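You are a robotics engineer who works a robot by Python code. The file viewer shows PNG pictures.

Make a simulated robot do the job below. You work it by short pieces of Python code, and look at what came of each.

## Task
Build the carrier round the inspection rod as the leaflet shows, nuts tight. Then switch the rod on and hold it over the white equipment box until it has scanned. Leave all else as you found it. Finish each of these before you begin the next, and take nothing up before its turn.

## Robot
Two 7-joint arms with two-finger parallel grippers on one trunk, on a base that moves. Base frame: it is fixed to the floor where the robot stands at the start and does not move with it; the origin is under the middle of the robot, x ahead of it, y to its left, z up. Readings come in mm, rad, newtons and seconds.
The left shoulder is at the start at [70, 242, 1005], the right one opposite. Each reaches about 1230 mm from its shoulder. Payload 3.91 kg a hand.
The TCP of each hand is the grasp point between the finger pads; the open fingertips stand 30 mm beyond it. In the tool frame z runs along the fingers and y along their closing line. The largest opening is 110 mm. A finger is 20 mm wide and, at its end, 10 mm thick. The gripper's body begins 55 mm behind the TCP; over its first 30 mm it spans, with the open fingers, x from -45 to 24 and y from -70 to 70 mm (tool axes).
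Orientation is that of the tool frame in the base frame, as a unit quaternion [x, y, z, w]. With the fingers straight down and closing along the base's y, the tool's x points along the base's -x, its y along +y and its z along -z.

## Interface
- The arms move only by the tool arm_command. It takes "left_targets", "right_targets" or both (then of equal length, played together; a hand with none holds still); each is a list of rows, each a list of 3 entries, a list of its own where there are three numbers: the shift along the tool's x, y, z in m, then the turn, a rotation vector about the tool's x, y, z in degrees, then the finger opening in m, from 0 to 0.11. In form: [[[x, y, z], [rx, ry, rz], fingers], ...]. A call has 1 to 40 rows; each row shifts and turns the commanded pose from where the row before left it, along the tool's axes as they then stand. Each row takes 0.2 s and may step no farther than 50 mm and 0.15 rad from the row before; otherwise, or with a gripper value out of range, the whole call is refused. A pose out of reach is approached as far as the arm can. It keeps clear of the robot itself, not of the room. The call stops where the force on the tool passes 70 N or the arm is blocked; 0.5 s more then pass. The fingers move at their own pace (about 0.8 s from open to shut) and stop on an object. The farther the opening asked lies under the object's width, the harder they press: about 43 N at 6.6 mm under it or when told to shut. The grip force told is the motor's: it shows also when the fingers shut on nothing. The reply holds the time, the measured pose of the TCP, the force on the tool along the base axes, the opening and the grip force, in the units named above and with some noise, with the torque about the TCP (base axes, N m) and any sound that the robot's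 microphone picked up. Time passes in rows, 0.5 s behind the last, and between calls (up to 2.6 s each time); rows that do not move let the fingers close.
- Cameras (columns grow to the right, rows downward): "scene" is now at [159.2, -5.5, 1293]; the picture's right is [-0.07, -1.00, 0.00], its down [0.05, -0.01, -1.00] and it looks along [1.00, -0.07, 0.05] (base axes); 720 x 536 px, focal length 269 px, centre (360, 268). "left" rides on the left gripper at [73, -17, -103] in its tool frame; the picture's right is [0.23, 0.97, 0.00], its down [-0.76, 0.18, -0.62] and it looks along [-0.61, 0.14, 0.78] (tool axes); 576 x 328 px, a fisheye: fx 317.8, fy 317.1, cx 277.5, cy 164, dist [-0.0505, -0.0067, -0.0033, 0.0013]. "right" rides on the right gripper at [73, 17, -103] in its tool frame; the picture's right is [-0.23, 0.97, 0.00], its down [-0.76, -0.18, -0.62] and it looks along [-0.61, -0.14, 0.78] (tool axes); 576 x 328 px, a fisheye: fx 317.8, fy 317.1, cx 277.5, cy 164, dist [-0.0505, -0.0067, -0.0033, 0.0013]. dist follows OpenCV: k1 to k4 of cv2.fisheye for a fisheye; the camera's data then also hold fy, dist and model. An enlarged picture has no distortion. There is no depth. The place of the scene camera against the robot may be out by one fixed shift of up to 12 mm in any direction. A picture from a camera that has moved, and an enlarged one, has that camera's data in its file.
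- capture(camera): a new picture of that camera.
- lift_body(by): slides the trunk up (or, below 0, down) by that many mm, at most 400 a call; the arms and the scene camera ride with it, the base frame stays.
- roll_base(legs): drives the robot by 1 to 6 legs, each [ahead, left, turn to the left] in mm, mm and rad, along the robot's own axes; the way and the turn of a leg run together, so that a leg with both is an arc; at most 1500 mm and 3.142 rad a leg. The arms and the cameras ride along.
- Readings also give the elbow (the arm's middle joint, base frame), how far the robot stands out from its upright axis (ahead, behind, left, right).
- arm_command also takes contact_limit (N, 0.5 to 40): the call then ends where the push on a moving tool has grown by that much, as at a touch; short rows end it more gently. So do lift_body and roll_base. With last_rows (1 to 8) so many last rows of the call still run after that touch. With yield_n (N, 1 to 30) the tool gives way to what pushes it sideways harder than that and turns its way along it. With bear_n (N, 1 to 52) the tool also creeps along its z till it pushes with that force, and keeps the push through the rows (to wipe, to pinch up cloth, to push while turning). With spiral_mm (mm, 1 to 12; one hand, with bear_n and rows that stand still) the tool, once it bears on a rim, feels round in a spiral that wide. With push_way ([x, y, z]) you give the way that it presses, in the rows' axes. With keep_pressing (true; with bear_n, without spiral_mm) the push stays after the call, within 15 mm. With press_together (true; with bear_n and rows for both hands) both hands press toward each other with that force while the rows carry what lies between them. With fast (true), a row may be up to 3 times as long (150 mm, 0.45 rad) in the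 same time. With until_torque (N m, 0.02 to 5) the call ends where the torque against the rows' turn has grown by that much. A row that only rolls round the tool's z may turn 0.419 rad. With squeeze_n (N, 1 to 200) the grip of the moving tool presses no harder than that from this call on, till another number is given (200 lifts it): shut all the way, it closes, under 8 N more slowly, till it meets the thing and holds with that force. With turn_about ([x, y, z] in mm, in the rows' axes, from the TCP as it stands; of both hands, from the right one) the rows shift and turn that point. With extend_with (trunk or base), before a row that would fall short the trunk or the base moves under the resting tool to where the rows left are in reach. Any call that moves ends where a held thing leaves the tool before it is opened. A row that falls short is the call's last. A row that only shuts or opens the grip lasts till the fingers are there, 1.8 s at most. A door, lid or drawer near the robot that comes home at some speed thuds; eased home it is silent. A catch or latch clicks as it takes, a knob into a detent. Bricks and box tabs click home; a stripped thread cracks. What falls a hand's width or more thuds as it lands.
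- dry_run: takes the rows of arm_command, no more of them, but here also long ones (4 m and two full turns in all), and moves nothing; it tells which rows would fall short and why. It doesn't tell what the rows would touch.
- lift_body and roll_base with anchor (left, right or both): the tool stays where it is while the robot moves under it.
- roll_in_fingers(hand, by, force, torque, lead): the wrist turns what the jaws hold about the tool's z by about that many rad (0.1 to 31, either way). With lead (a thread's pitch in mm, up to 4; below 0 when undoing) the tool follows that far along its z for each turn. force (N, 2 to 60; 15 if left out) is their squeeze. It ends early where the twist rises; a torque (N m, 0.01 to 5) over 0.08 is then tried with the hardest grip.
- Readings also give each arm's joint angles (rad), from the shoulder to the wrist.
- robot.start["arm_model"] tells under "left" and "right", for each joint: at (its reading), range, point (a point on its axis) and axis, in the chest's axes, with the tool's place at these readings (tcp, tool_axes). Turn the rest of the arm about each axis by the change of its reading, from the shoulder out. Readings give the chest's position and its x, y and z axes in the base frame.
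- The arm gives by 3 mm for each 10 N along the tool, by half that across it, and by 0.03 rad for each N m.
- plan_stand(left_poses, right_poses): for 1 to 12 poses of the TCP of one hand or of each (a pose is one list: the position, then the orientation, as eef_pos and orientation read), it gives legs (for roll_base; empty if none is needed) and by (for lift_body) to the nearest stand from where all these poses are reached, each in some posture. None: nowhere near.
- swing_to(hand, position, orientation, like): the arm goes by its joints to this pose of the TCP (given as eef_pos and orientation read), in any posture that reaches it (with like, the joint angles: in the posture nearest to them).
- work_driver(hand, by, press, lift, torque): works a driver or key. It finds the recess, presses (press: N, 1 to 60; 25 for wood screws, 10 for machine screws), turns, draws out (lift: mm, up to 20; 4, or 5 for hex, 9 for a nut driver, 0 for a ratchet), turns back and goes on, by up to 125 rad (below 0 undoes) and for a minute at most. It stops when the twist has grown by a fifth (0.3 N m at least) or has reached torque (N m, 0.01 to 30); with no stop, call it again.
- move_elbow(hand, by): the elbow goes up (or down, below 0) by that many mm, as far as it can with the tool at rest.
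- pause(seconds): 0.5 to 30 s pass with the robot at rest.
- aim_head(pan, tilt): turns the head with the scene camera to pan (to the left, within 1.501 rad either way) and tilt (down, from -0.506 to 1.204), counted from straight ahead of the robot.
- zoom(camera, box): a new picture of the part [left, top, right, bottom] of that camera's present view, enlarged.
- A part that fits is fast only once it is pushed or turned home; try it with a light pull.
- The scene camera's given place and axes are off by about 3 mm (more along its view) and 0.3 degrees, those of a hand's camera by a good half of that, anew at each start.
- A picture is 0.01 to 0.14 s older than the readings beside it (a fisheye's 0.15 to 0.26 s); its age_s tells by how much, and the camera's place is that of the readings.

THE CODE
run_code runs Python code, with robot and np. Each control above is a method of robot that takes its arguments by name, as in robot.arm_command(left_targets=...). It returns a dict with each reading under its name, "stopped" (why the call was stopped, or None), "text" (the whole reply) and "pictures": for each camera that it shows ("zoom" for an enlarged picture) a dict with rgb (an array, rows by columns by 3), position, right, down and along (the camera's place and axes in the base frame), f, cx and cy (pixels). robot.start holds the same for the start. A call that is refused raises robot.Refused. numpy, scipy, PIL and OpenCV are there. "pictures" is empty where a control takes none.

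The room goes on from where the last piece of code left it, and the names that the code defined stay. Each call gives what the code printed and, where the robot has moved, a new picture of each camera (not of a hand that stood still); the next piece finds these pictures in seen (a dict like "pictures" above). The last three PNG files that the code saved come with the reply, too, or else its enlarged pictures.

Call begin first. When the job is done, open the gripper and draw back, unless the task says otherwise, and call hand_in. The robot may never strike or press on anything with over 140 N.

Request:
begin()

```text
The code runs in /workdir/runs/start0.
time: 0.0
left_eef_pos: [541.7, 344.1, 1418.0]
left_orientation: [0.0, 1.0, 0.0, 0.0]
left_ft_force: [0.0, -0.2, -0.4]
left_wrist_torque: [-0.01, -0.01, -0.01]
left_finger_gap: 110.1
left_grasp_force: 0.1
left_joint angles: [-0.049, 2.454, 0.641, 1.627, 2.541, -1.866, 0.546]
left_elbow: [121.8, 568.7, 1435.3]
right_eef_pos: [719.1, -173.6, 1424.2]
right_orientation: [0.0, 1.0, 0.0, -0.002]
right_ft_force: [-0.4, 0.2, 0.1]
right_wrist_torque: [-0.02, -0.04, -0.02]
right_finger_gap: 110.2
right_grasp_force: 0.1
right_joint angles: [2.47, 0.506, -1.808, 1.246, -0.881, 2.011, -2.337]
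right_elbow: [382.4, -473.4, 1384.5]
trunk travel left (down, up): [-450.0, 490.0]
robot x, y, heading: [0.1, -0.2, -0.005]
stands out: [786.0, 270.0, 670.0, 565.0]
chest position: [7.4, 0.7, 1003.6]
chest axes: [[1.0, 0.0, -0.007], [0.0, 1.0, -0.001], [0.007, 0.001, 1.0]]
head pan, tilt: [-0.068, -0.059]
at 0 s; pictures: scene, right, left
```

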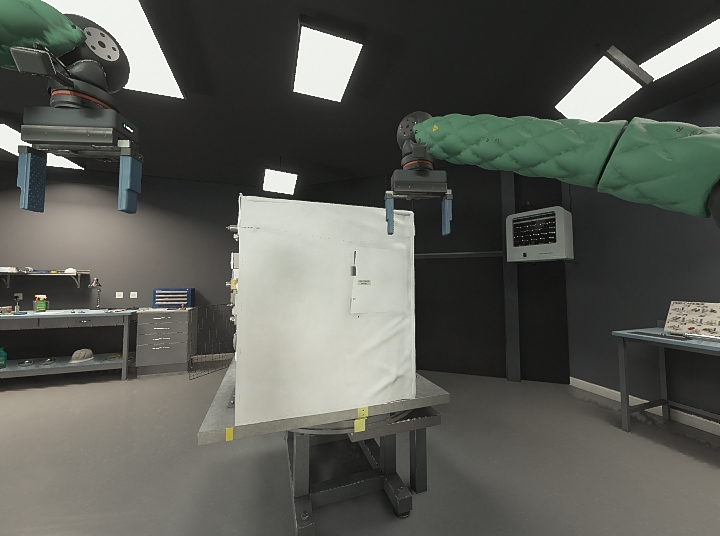

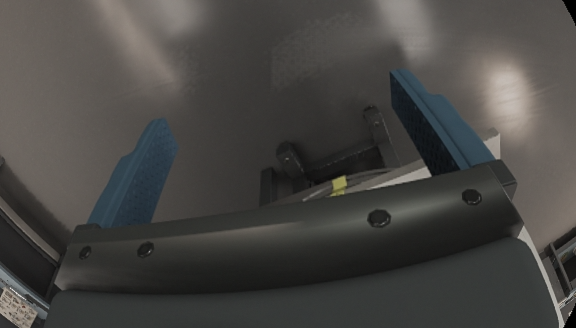

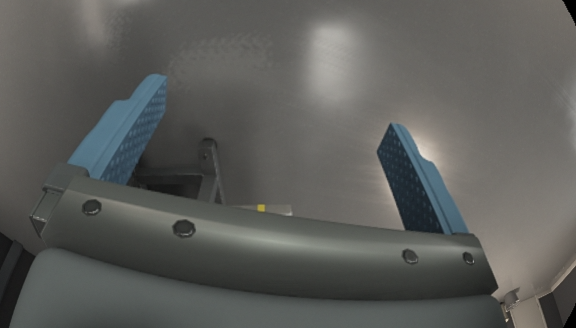

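```python
import numpy as np, cv2
from PIL import Image
print(robot.start.keys())
print(robot.start['arm_model'])
ims=[]
for pan in [-1.4,-0.8,0.8,1.4]:
    r=robot.aim_head(pan=pan,tilt=0.2)
    print(r.keys(), r['pictures'].keys())
    p=robot.capture(camera='scene')['pictures']['scene']
    ims.append(p['rgb'])
Image.fromarray(np.vstack([np.hstack(ims[:2]),np.hstack(ims[2:])])).save('a.png')
```

```text
dict_keys(['stopped', 'text', 'time', 'left_eef_pos', 'left_orientation', 'left_ft_force', 'left_wrist_torque', 'left_finger_gap', 'left_grasp_force', 'left_joint angles', 'left_elbow', 'right_eef_pos', 'right_orientation', 'right_ft_force', 'right_wrist_torque', 'right_finger_gap', 'right_grasp_force', 'right_joint angles', 'right_elbow', 'trunk travel left (down, up)', 'robot x, y, heading', 'stands out', 'chest position', 'chest axes', 'head pan, tilt', 'pictures', 'arm_model'])
{'left': {'at': [-0.04817, 2.45446, 0.64054, 1.6263, 2.54102, -1.86646, 0.54646], 'range': [[-1.15192, 2.96706], [-0.40143, 2.56563], [-2.56563, 2.56563], [0.03491, 2.51327], [-2.86234, 2.86234], [-2.00713, 2.00713], [-3.00197, 3.00197]], 'point': [[62.9, 154.8, 1.3], [62.9, 241.5, 1.4], [68.1, 344.2, 126.8], [110.5, 566.9, 432.3], [243.3, 510.1, 509.9], [519.6, 341.4, 612.3], [520.3, 341.5, 557.3]], 'axis': [[0.0, -1.0, -0.001], [0.9992, 0.0, -0.0412], [-0.0319, -0.6335, -0.7731], [0.5761, 0.6205, -0.5321], [-0.8137, 0.4968, -0.3017], [-0.5189, -0.8548, -0.008], [-0.0134, -0.0012, 0.9999]], 'slides': [False, False, False, False, False, False, False], 'tcp': [522.1, 341.7, 422.3], 'tool_axes': [[-0.9999, -0.0009, -0.0134], [-0.0009, 1.0, 0.0012], [0.0134, 0.0012, -0.9999]]}, 'right': {'at': [2.46982, 0.50597, -1.80799, 1.24617, -0.88122, 2.0101, -2.33787], 'range': [[-1.15192, 2.96706], [-0.40143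, 2.56563], [-2.56563, 2.56563], [0.03491, 2.51327], [-2.86234, 2.86234], [-2.00713, 2.00713], [-3.00197, 3.00197]], 'point': [[63.0, -156.9, 1.0], [63.0, -243.5, 0.9], [150.5, -322.3, 112.5], [372.4, -474.5, 381.4], [485.2, -397.7, 472.3], [696.7, -176.7, 619.7], [697.4, -176.7, 564.7]], 'axis': [[0.0, -1.0, -0.001], [0.7871, 0.0006, -0.6168], [0.5396, -0.4854, 0.688], [-0.6948, 0.2049, 0.6894], [0.6228, 0.6508, 0.4342], [-0.7196, 0.6944, -0.0086], [0.0131, 0.0011, -0.9999]], 'slides': [False, False, False, False, False, False, False], 'tcp': [699.1, -176.5, 429.7], 'tool_axes': [[-0.9999, 0.0005, -0.0131], [0.0005, 1.0, 0.0011], [0.0131, 0.0011, -0.9999]]}}
dict_keys(['stopped', 'text', 'time', 'left_eef_pos', 'left_orientation', 'left_ft_force', 'left_wrist_torque', 'left_finger_gap', 'left_grasp_force', 'left_joint angles', 'left_elbow', 'right_eef_pos', 'right_orientation', 'right_ft_force', 'right_wrist_torque', 'right_finger_gap', 'right_grasp_force', 'right_joint angles', 'right_elbow', 'trunk travel left (down, up)', 'robot x, y, heading', 'stands out', 'chest position', 'chest axes', 'head pan, tilt', 'pictures']) dict_keys([])
dict_keys(['stopped', 'text', 'time', 'left_eef_pos', 'left_orientation', 'left_ft_force', 'left_wrist_torque', 'left_finger_gap', 'left_grasp_force', 'left_joint angles', 'left_elbow', 'right_eef_pos', 'right_orientation', 'right_ft_force', 'right_wrist_torque', 'right_finger_gap', 'right_grasp_force', 'right_joint angles', 'right_elbow', 'trunk travel left (down, up)', 'robot x, y, heading', 'stands out', 'chest position', 'chest axes', 'head pan, tilt', 'pictures']) dict_keys([])
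dict_keys(['stopped', 'text', 'time', 'left_eef_pos', 'left_orientation', 'left_ft_force', 'left_wrist_torque', 'left_finger_gap', 'left_grasp_force', 'left_joint angles', 'left_elbow', 'right_eef_pos', 'right_orientation', 'right_ft_force', 'right_wrist_torque', 'right_finger_gap', 'right_grasp_force', 'right_joint angles', 'right_elbow', 'trunk travel left (down, up)', 'robot x, y, heading', 'stands out', 'chest position', 'chest axes', 'head pan, tilt', 'pictures']) dict_keys([])
dict_keys(['stopped', 'text', 'time', 'left_eef_pos', 'left_orientation', 'left_ft_force', 'left_wrist_torque', 'left_finger_gap', 'left_grasp_force', 'left_joint angles', 'left_elbow', 'right_eef_pos', 'right_orientation', 'right_ft_force', 'right_wrist_torque', 'right_finger_gap', 'right_grasp_force', 'right_joint angles', 'right_elbow', 'trunk travel left (down, up)', 'robot x, y, heading', 'stands out', 'chest position', 'chest axes', 'head pan, tilt', 'pictures']) dict_keys([])
at 7 s; pictures: scene, a.png
```

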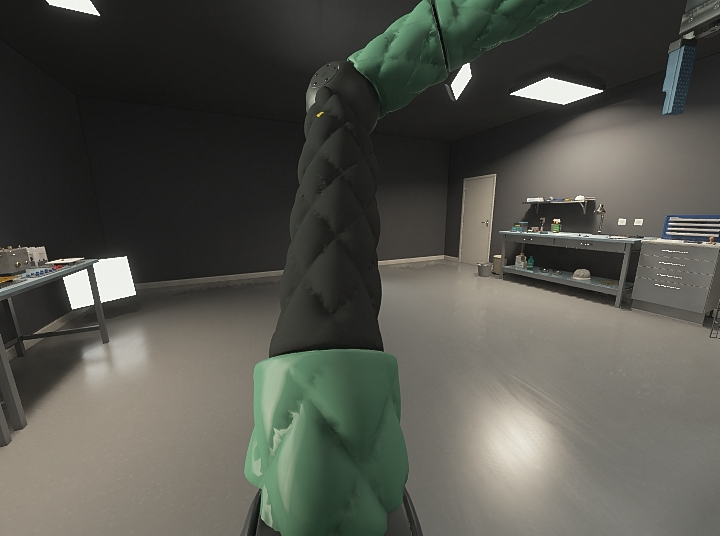

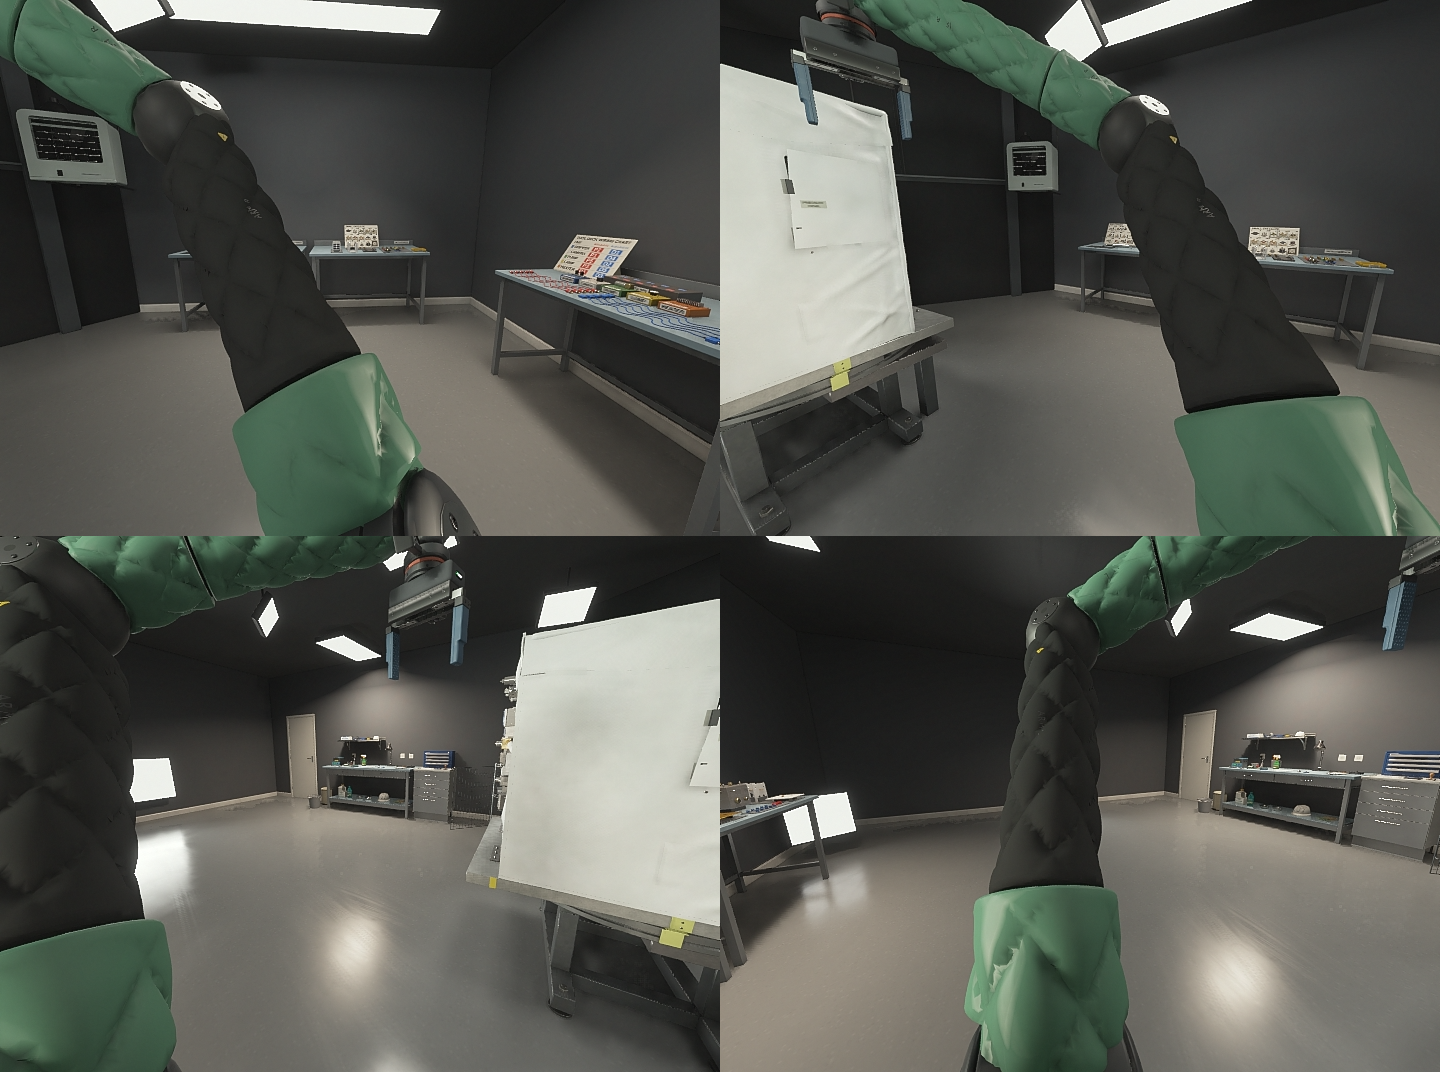

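```python
robot.aim_head(pan=-1.2,tilt=0.1)
p=robot.capture(camera='scene')['pictures']['scene']
print({k:v for k,v in p.items() if k!='rgb'})
Image.fromarray(p['rgb']).save('a.png')
z=robot.zoom(camera='scene',box=[380,230,520,334])['pictures']['zoom']
print({k:v for k,v in z.items() if k!='rgb'}, z['rgb'].shape)
Image.fromarray(z['rgb']).save('b.png')
z=robot.zoom(camera='scene',box=[210,230,350,334])['pictures']['zoom']
Image.fromarray(z['rgb']).save('c.png')
```

```text
{'position': array([  96.5,  -95.7, 1277.4]), 'right': array([-0.9323, -0.3616,  0.0069]), 'down': array([-0.0424,  0.0905, -0.995 ]), 'along': array([ 0.3591, -0.9279, -0.0997]), 'f': 269.1, 'cx': 360.0, 'cy': 268.0, 'age_s': 0.034}
{'position': array([  96.5,  -95.7, 1277.4]), 'right': array([-0.9323, -0.3616,  0.0069]), 'down': array([-0.0424,  0.0905, -0.995 ]), 'along': array([ 0.3591, -0.9279, -0.0997]), 'f': 1384.1, 'cx': -102.9, 'cy': 196.0, 'age_s': 0.034} (536, 720, 3)
at 9 s; pictures: scene, a.png, b.png, c.png
```

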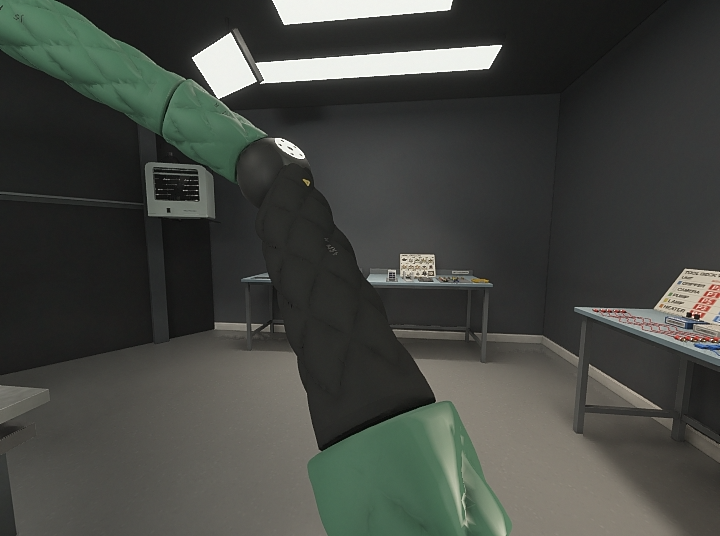

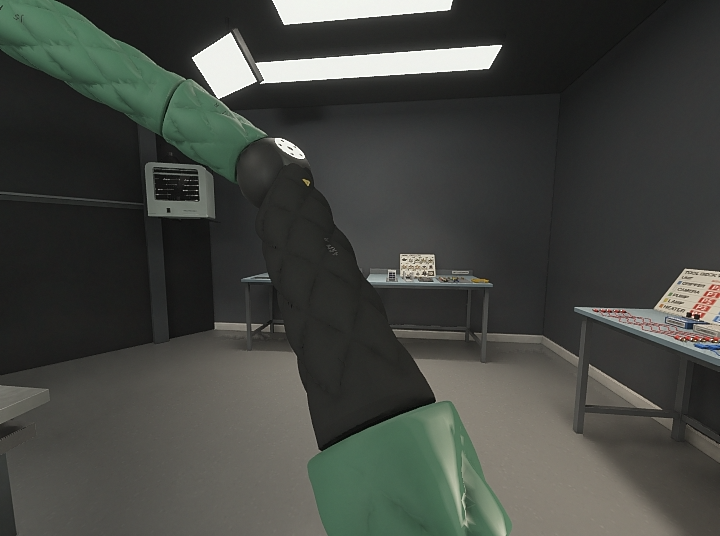

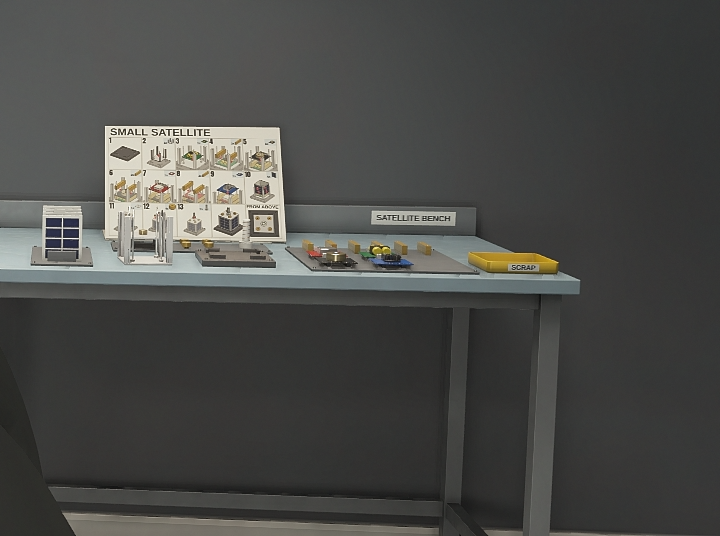

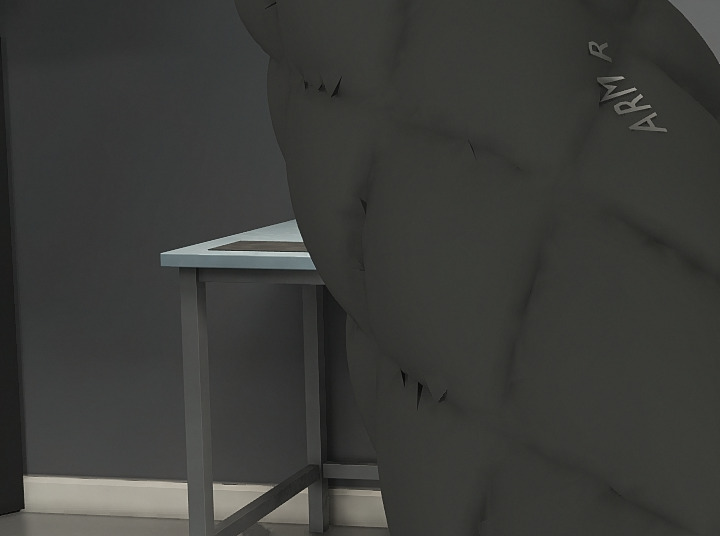

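```python
robot.aim_head(pan=-0.3,tilt=0.1)
p=robot.capture(camera='scene')['pictures']['scene']
Image.fromarray(p['rgb']).save('a.png')
z=robot.zoom(camera='scene',box=[510,230,650,334])['pictures']['zoom']
Image.fromarray(z['rgb']).save('b.png')
```

```text
at 11 s; pictures: scene, a.png, b.png
```

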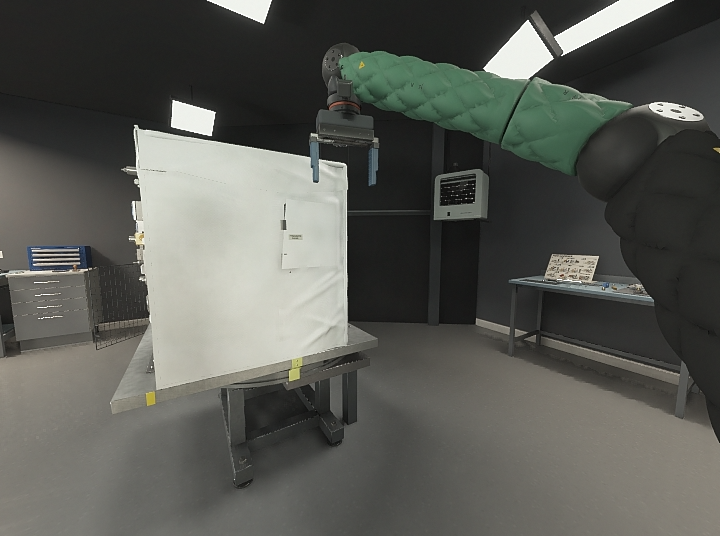

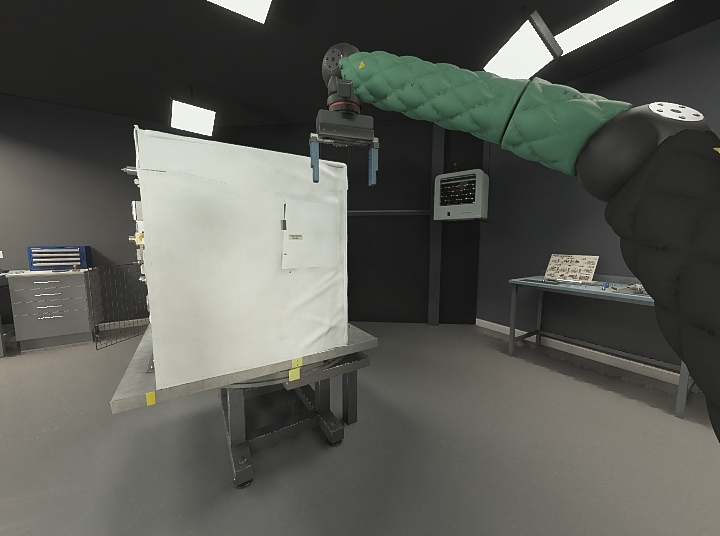

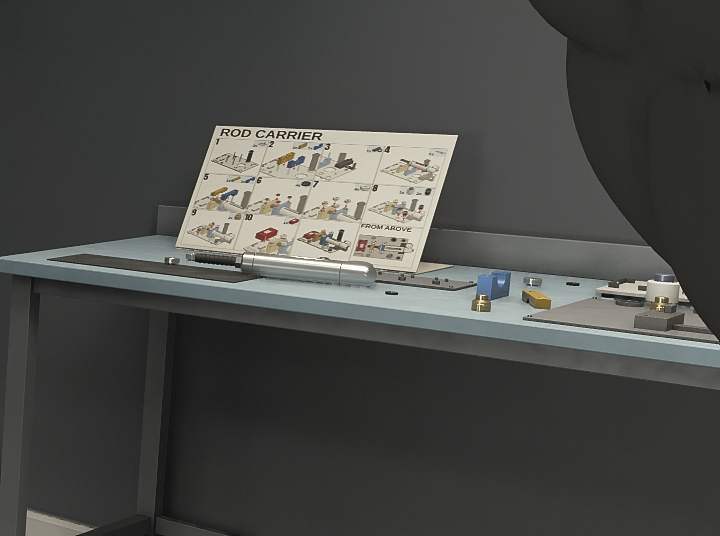

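```python
from scipy.spatial.transform import Rotation as Rot
def ray(p,u,v):
    if 'dist' in p and p.get('dist') is not None and p.get('model','')!='':
        K=np.array([[p['f'],0,p['cx']],[0,p['fy'],p['cy']],[0,0,1.]])
        xy=cv2.fisheye.undistortPoints(np.array([[[u,v]]],float),K,np.array(p['dist'],float))[0,0]
        x,y=xy
    else:
        x=(u-p['cx'])/p['f']; y=(v-p['cy'])/p.get('fy',p['f'])
    d=np.array(p['along'])+x*np.array(p['right'])+y*np.array(p['down'])
    return np.array(p['position'],float), d/np.linalg.norm(d)
def onz(p,u,v,z):
    o,d=ray(p,u,v); return o+d*(z-o[2])/d[2]
def proj(p,X):
    X=np.array(X,float)-p['position']
    c=np.array([X@p['right'],X@p['down'],X@p['along']])
    if 'dist' in p:
        K=np.array([[p['f'],0,p['cx']],[0,p['fy'],p['cy']],[0,0,1.]])
        uv,_=cv2.fisheye.projectPoints(c.reshape(1,1,3),np.zeros(3),np.zeros(3),K,np.array(p['dist'],float))
        return uv[0,0]
    return np.array([p['cx']+p['f']*c[0]/c[2],p['cy']+p['f']*c[1]/c[2]])
def tri(*obs):
    A=np.zeros((3,3));b=np.zeros(3)
    for p,u,v in obs:
        o,d=ray(p,u,v);M=np.eye(3)-np.outer(d,d);A+=M;b+=M@o
    X=np.linalg.solve(A,b)
    res=[np.linalg.norm(np.cross(X-ray(p,u,v)[0],ray(p,u,v)[1])) for p,u,v in obs]
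    return X,np.round(res,2)
np.set_printoptions(precision=3,suppress=True)
print({k:v for k,v in seen['right'].items() if k!='rgb'} if 'right' in seen else None, seen.keys())
print({k:v for k,v in robot.start['pictures']['right'].items() if k!='rgb'})
for uv in [(511,354),(680,416),(243,488),(336,446),(350,423)]:
    print(uv,onz(p,*uv,0))
robot.aim_head(pan=-1.2,tilt=0.1)
q=robot.capture(camera='scene')['pictures']['scene']
for uv in [(248,350),(484,362),(578,433),(543,342),(216,329)]:
    print(uv,onz(q,*uv,0))
print(tri((p,509,280),(q,242,279)))
```

```text
{'position': array([ 646.4, -157.1, 1527.6]), 'right': array([ 0.228,  0.974, -0.002]), 'down': array([ 0.763, -0.177,  0.622]), 'along': array([ 0.605, -0.144, -0.783]), 'f': 317.8, 'cx': 277.5, 'cy': 164.0, 'fy': 317.1, 'dist': array([-0.051, -0.007, -0.003,  0.001]), 'model': 'fisheye', 'age_s': 0.202} dict_keys(['scene', 'right', 'left'])
{'position': array([ 646.6, -157.1, 1528.1]), 'right': array([ 0.228,  0.974, -0.001]), 'down': array([ 0.762, -0.178,  0.623]), 'along': array([ 0.606, -0.143, -0.783]), 'f': 317.8, 'cx': 277.5, 'cy': 164.0, 'fy': 317.1, 'dist': array([-0.051, -0.007, -0.003,  0.001]), 'model': 'fisheye', 'age_s': 0.213}
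(511, 354) [ 2441.723 -2522.092     0.   ]
(680, 416) [ 1229.584 -2817.605     0.   ]
(243, 488) [1542.646  171.106    0.   ]
(336, 446) [1681.73  -347.992    0.   ]
(350, 423) [1860.496 -486.24     0.   ]
(248, 350) [ 2406.545 -2457.958     0.   ]
(484, 362) [ -150.595 -3153.195     0.   ]
(578, 433) [ -670.491 -2209.268     0.   ]
(543, 342) [ -898.745 -4076.698     0.   ]
(216, 329) [ 3389.548 -2870.405     0.   ]
(array([ 2688.38 , -2688.421,   796.398]), array([4.28, 4.28]))
at 13 s; pictures: scene
```

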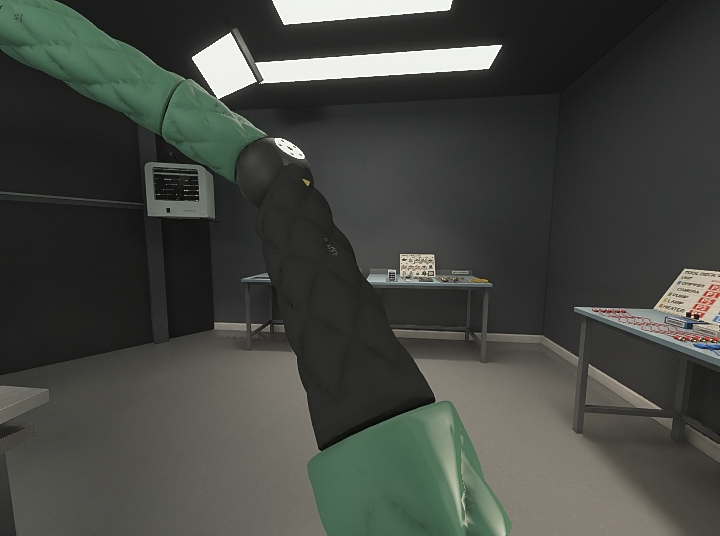

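```python
r=robot.roll_base(legs=[[0,0,-1.313],[1400,0,0],[500,0,0],[0,1000,0]])
print(r['text'])
robot.aim_head(pan=0,tilt=0.4)
```

```text
time: 37.2
left_eef_pos: [2075.4, -1934.3, 1417.5]
left_orientation: [0.588, 0.809, 0.0, -0.002]
left_ft_force: [-0.4, -0.3, 0.0]
left_wrist_torque: [-0.04, 0.03, -0.01]
left_finger_gap: 110.1
left_grasp_force: 0.0
left_joint angles: [-0.049, 2.456, 0.641, 1.627, 2.543, -1.866, 0.548]
left_elbow: [2157.9, -1468.1, 1439.0]
right_eef_pos: [1636.7, -2261.3, 1424.1]
right_orientation: [0.589, 0.808, 0.0, -0.001]
right_ft_force: [0.5, 0.1, 0.3]
right_wrist_torque: [-0.01, -0.01, 0.01]
right_finger_gap: 110.2
right_grasp_force: 0.1
right_joint angles: [2.47, 0.508, -1.808, 1.246, -0.881, 2.012, -2.339]
right_elbow: [1247.3, -2030.4, 1381.4]
trunk travel left (down, up): [-450.0, 490.0]
robot x, y, heading: [1582.9, -1524.3, -1.261]
stands out: [786.0, 270.0, 670.0, 565.0]
chest position: [1586.7, -1530.0, 1004.0]
chest axes: [[0.3065, -0.9518, -0.007], [0.9519, 0.3065, -0.0018], [0.0039, -0.0061, 1.0]]
head pan, tilt: [-1.201, 0.098]
at 39 s; pictures: scene, right, left
```

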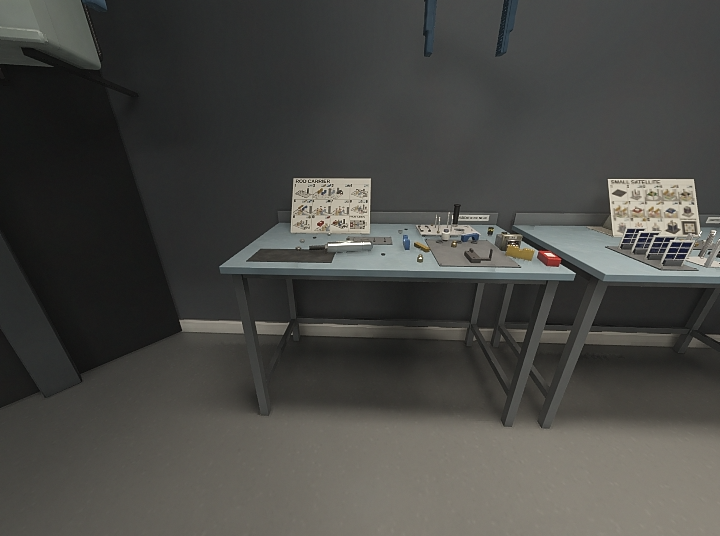

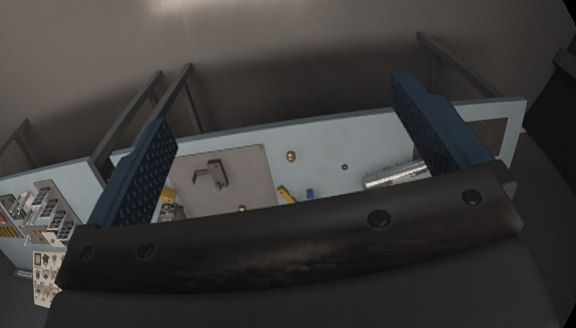

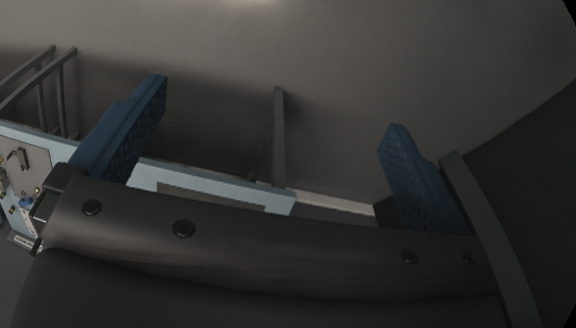

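```python
def zoom(cam,box,name=None):
    z=robot.zoom(camera=cam,box=[int(b) for b in box])['pictures']['zoom']
    if name: Image.fromarray(z['rgb']).save(name)
    return z
p=seen['scene']; P0=p
for uv in [(264,415),(508,426),(546,428)]:
    print(uv,onz(p,*uv,0))
for z in (800,830,850):
  print(z,[onz(p,*uv,z) for uv in [(219,267),(575,274),(278,224),(498,227)]])
zoom('scene',[275,165,395,254],'a.png')
zoom('scene',[390,195,570,285],'b.png')
zoom('scene',[240,200,420,290],'c.png')
```

```text
(264, 415) [ 2399.267 -2454.812     0.   ]
(508, 426) [ 1212.325 -2772.412     0.   ]
(546, 428) [ 1036.242 -2817.931     0.   ]
800 [array([ 2514.589, -2489.365,   800.   ]), array([ 1114.72 , -2866.999,   800.   ]), array([ 2698.219, -3202.106,   800.   ]), array([ 1301.905, -3572.773,   800.   ])]
830 [array([ 2455.175, -2434.77 ,   830.   ]), array([ 1149.616, -2786.963,   830.   ]), array([ 2626.435, -3099.494,   830.   ]), array([ 1324.191, -3445.189,   830.   ])]
850 [array([ 2415.567, -2398.374,   850.   ]), array([ 1172.881, -2733.606,   850.   ]), array([ 2578.579, -3031.086,   850.   ]), array([ 1339.048, -3360.133,   850.   ])]
at 39 s; pictures: a.png, b.png, c.png
```

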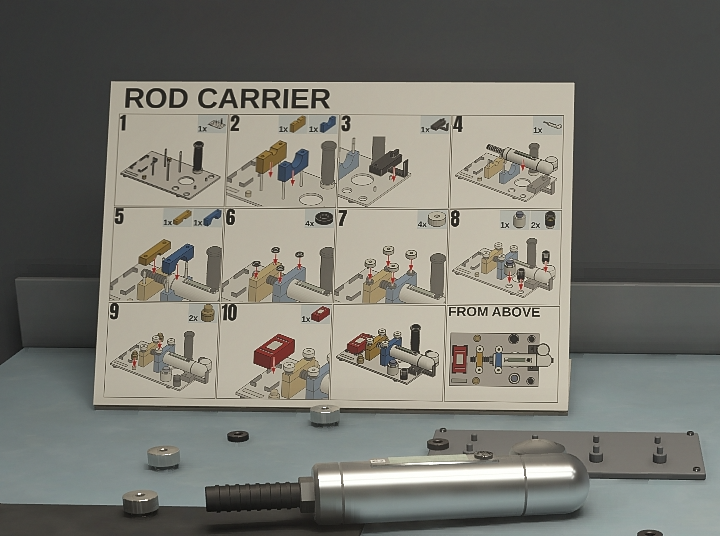

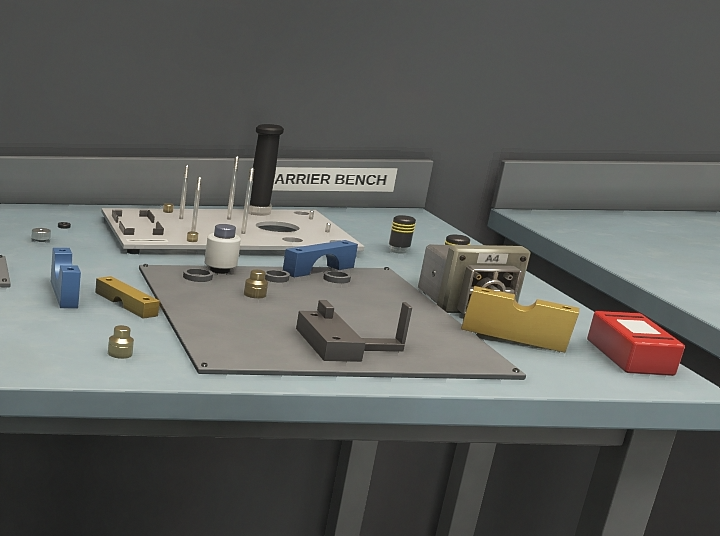

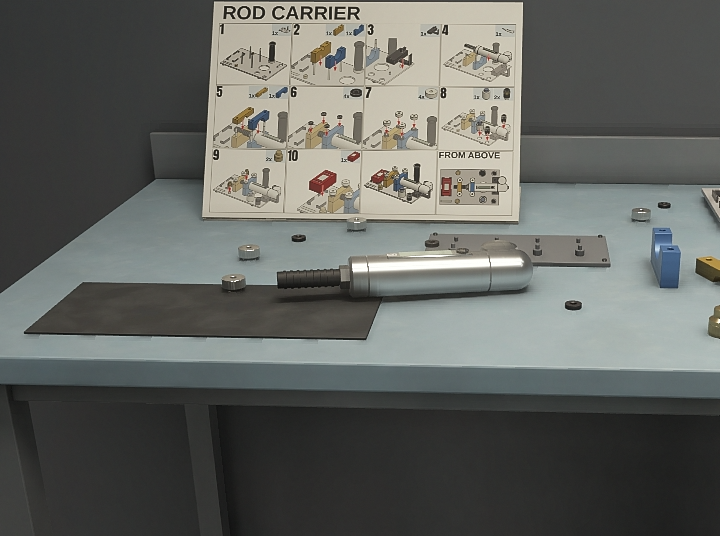

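```python
TH=-1.307
RB=Rot.from_euler('z',TH).as_matrix()   # bench->base
OB=RB@np.array([2991.,1100.,0])
def toB(x): return RB.T@(np.array(x,float)-OB)
def toW(x): return RB@np.array(x,float)+OB
def pB(p):
    q=dict(p); q['position']=toB(p['position'])
    for k in ('right','down','along'): q[k]=RB.T@np.array(p[k])
    return q
def cap(cam): return pB(robot.capture(camera=cam)['pictures'][cam])
def zoom(cam,box,name=None):
    z=robot.zoom(camera=cam,box=[int(b) for b in box])['pictures']['zoom']
    if name: Image.fromarray(z['rgb']).save(name)
    return pB(z)
r=robot.capture(camera='scene'); print(r.keys()); print(r['text'])
print('heater',tri((pB(q),214,218),(pB(P0),100,69)))
print(toB([1583,-1524,0]))
print([onz(pB(P0),*uv,830) for uv in [(219,267),(575,274),(278,224),(498,227),(290,233),(370,234)]])
```

```text
dict_keys(['stopped', 'text', 'taken', 'pictures'])
taken
heater (array([ 305.194, 1132.377, 1548.478]), array([1.67, 1.67]))
[-1106.956    30.86      0.   ]
[array([ -0.275, 635.384, 830.   ]), array([  -0.687, -716.846,  830.   ]), array([686.11 , 627.394, 830.   ]), array([ 680.289, -719.941,  830.   ]), array([488.983, 494.522, 830.   ]), array([491.244,  49.301, 830.   ])]
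at 39 s; pictures: none, as the robot has not moved
```

```python
S={}
def upd(r):
    if 'left_eef_pos' in r or 'right_eef_pos' in r or 'robot x, y, heading' in r:
        S.update({k:v for k,v in r.items() if k!='pictures'})
    return r
def base():
    x,y,h=S['robot x, y, heading']; b=toB([x,y,0]); return np.array([b[0],b[1],h-TH])
def goto(X,Y,H=0,**kw):
    b=base(); d=np.array([X-b[0],Y-b[1]])
    legs=[]
    dh=(H-b[2]+np.pi)%(2*np.pi)-np.pi
    if abs(dh)>0.004: legs.append([0,0,float(dh)])
    c,s=np.cos(H),np.sin(H)
    if np.linalg.norm(d)>2: legs.append([float(c*d[0]+s*d[1]),float(-s*d[0]+c*d[1]),0])
    if legs:
        r=upd(robot.roll_base(legs=legs,**kw))
        if r['stopped']: print('STOP',r['stopped'])
    print('base',base())
upd(robot.pause(seconds=0.5))
goto(-450,250)
upd(robot.aim_head(pan=0,tilt=0.45))
p=cap('scene'); print(p['position'])
```

```text
base [-452.042  257.742    0.007]
[-292.314  258.52  1240.1  ]
at 47 s; pictures: scene, right, left
```

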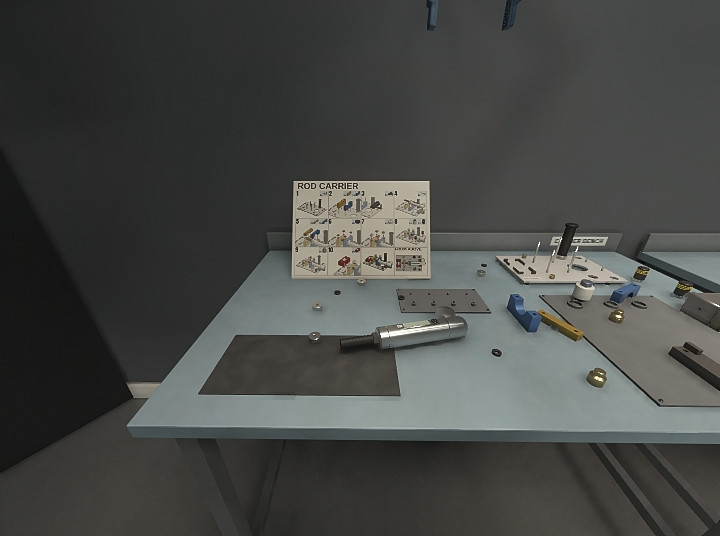

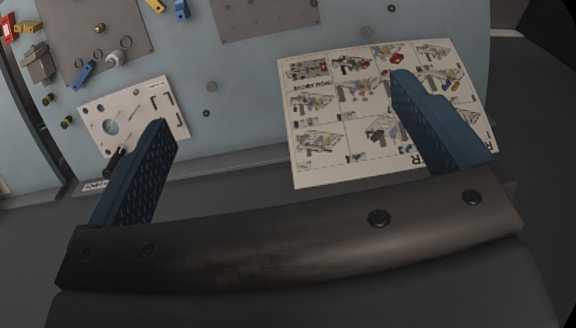

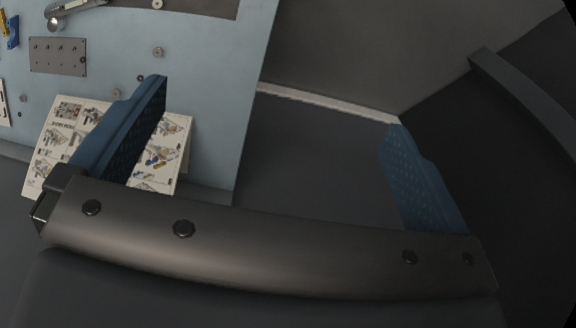

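```python
def big(cam,box,name,s=2):
    z=zoom(cam,box)
    Image.fromarray(z['rgb']).resize((int(z['rgb'].shape[1]*s),int(z['rgb'].shape[0]*s)),Image.LANCZOS).save(name)
    return z
big('scene',[288,176,436,286],'a.png')
big('scene',[290,186,366,243],'b.png')
big('scene',[358,186,434,243],'c.png')
```

```text
at 47 s; pictures: a.png, b.png, c.png
```

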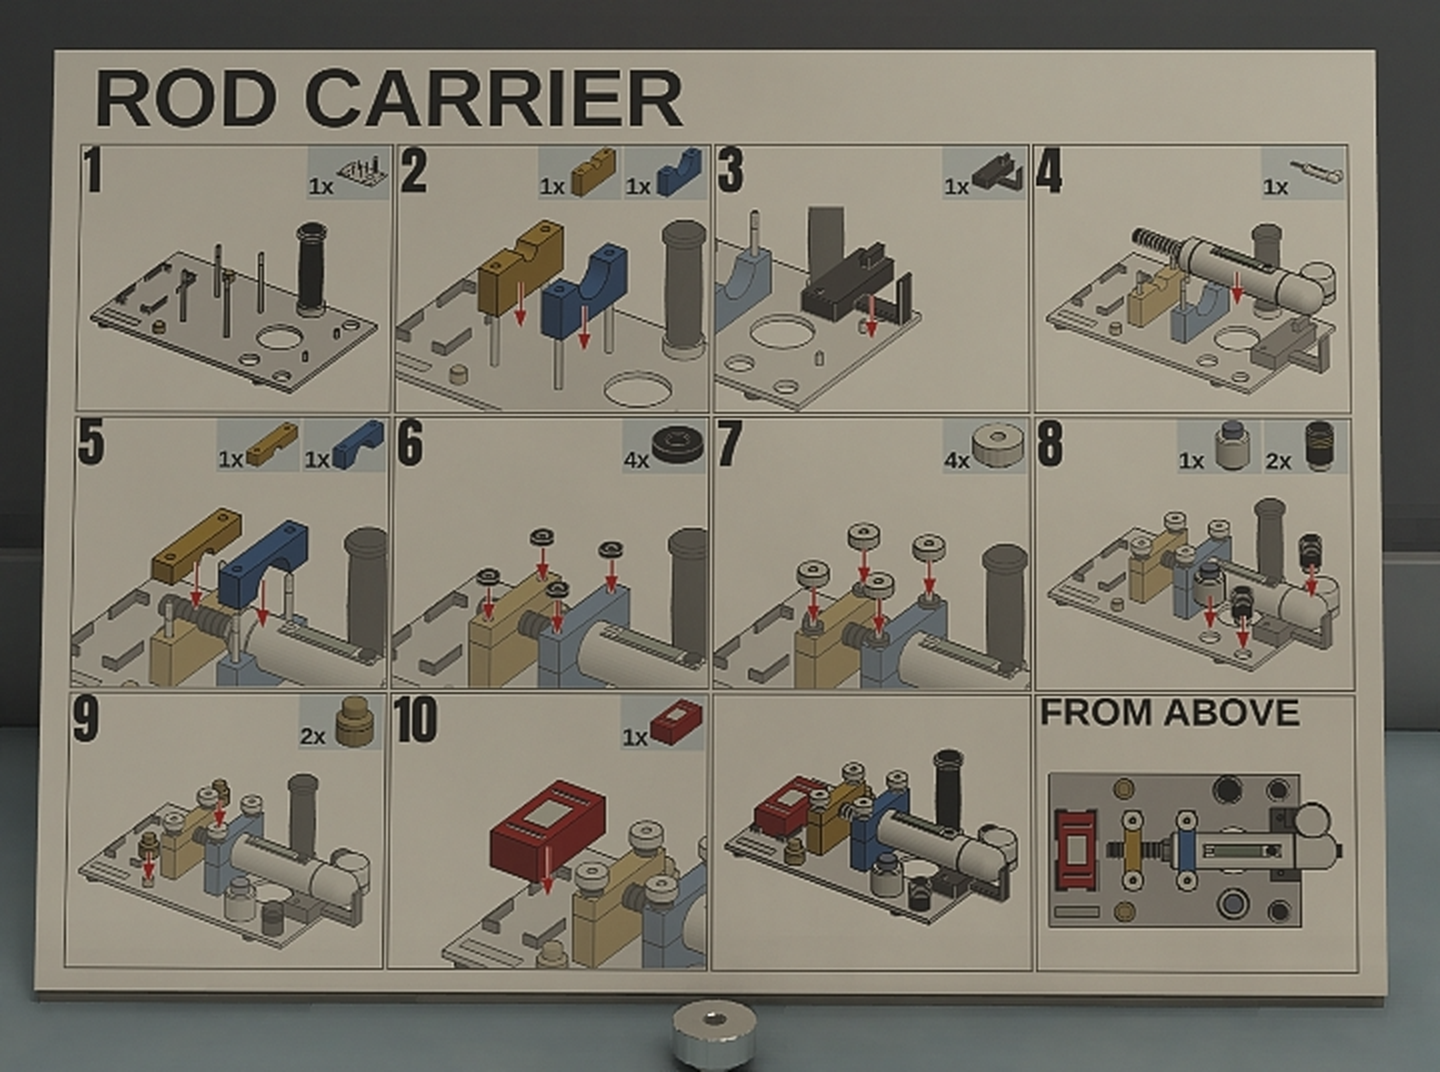

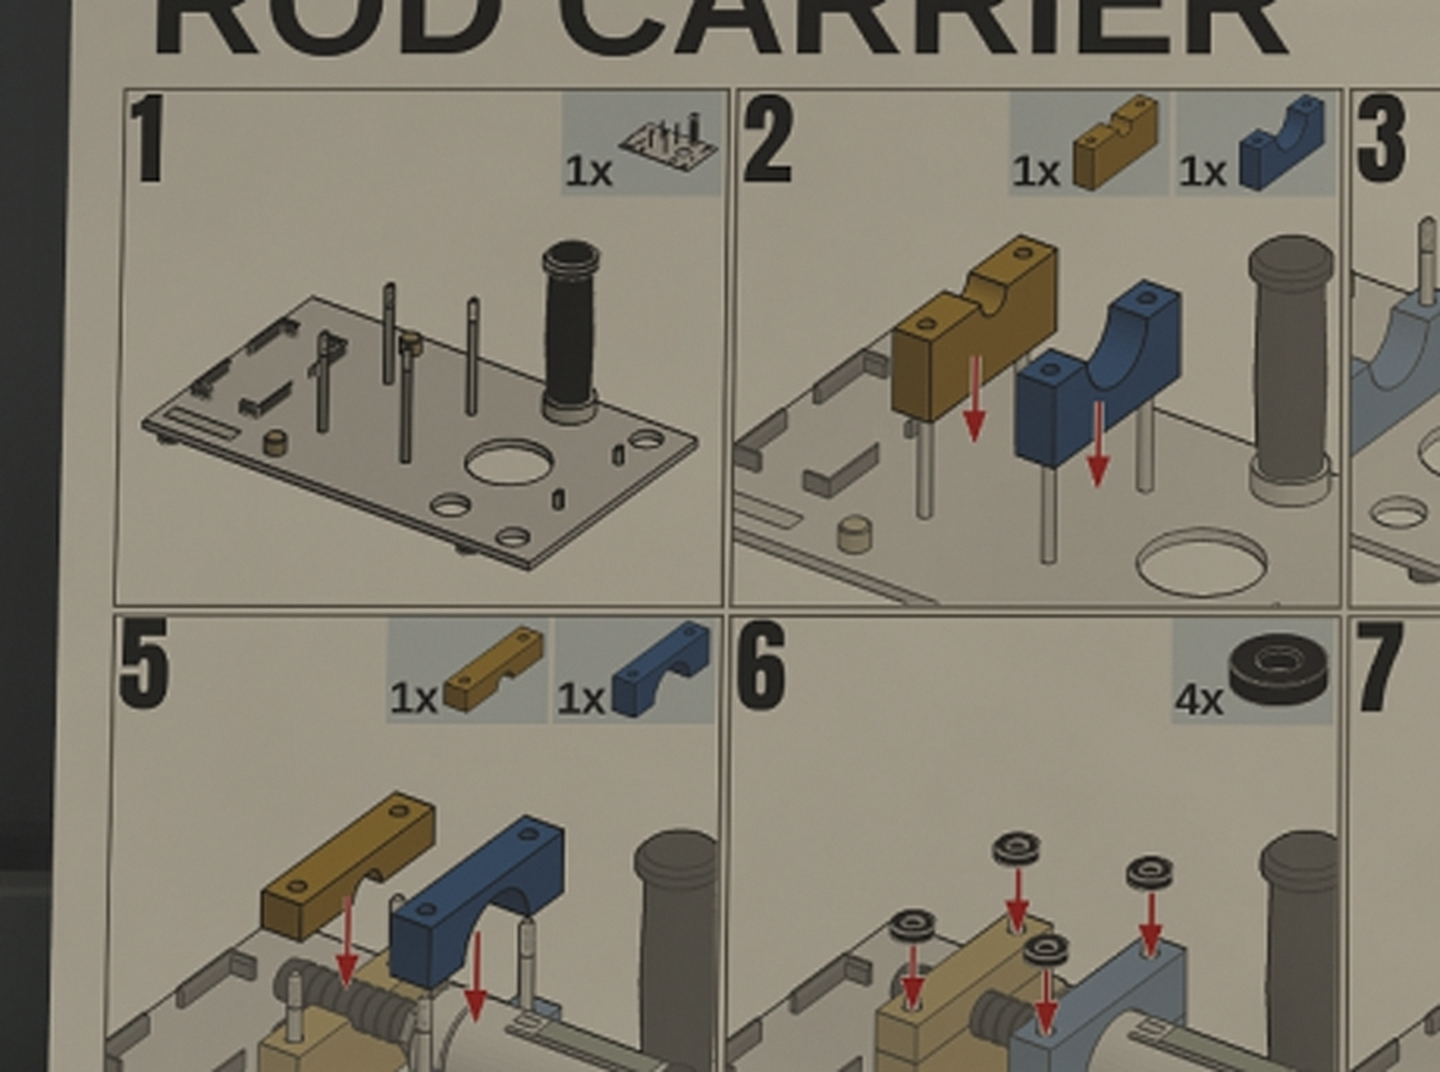

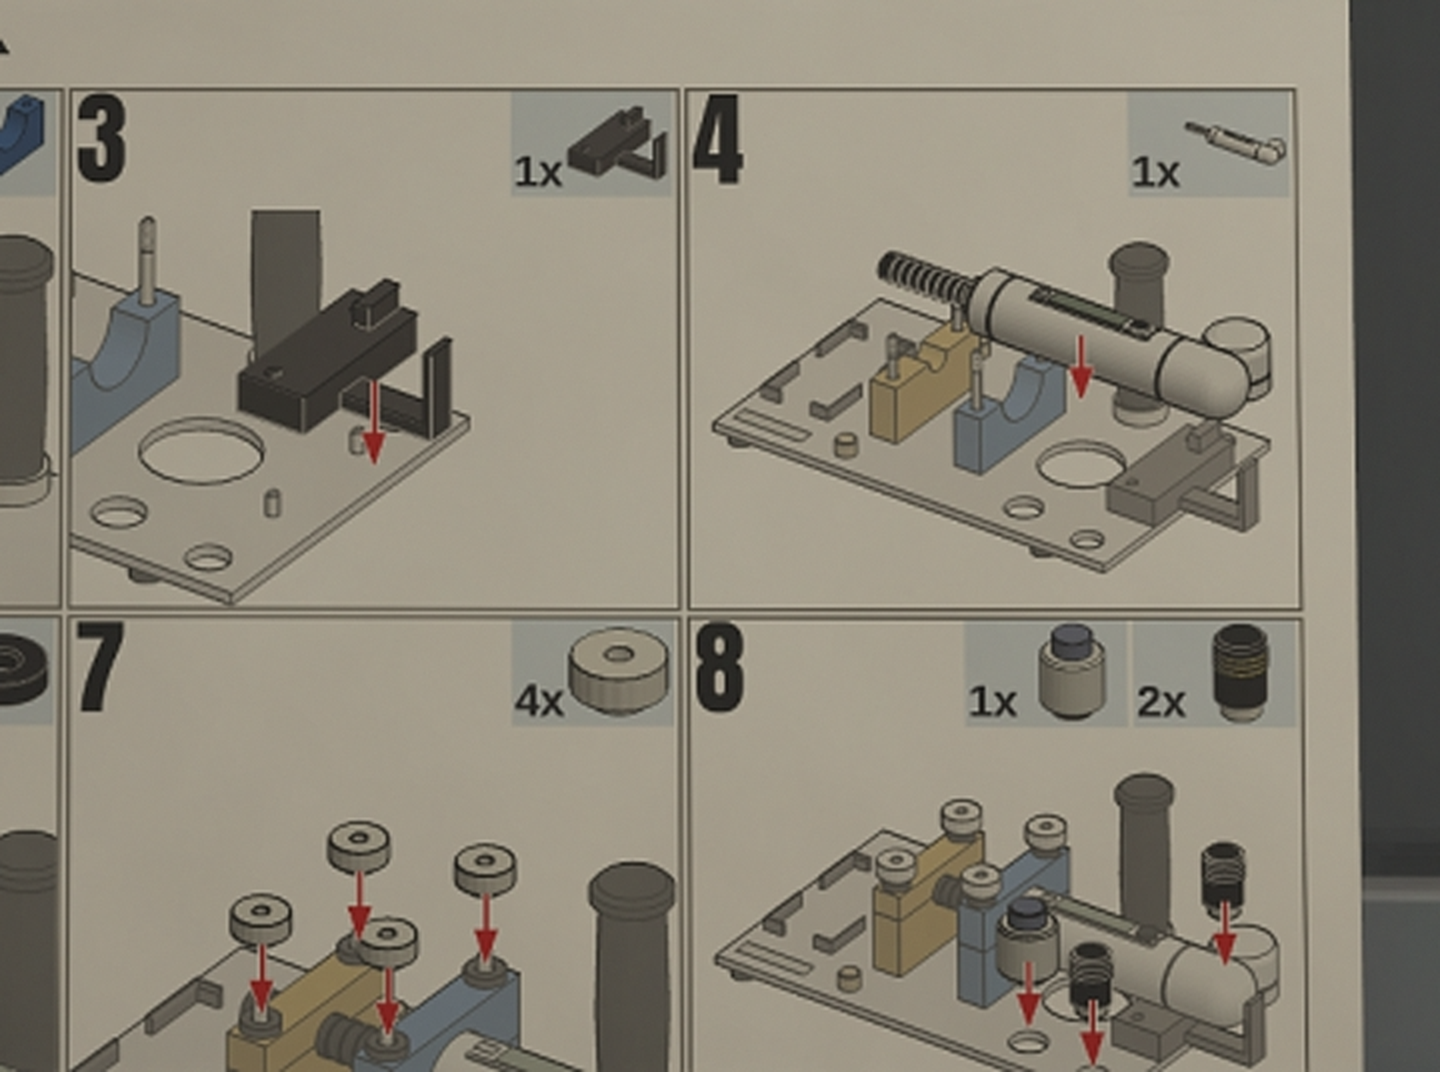

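```python
big('scene',[288,228,364,285],'a.png')
big('scene',[358,228,434,285],'b.png')
big('scene',[330,275,500,375],'c.png')
```

```text
at 47 s; pictures: a.png, b.png, c.png
```

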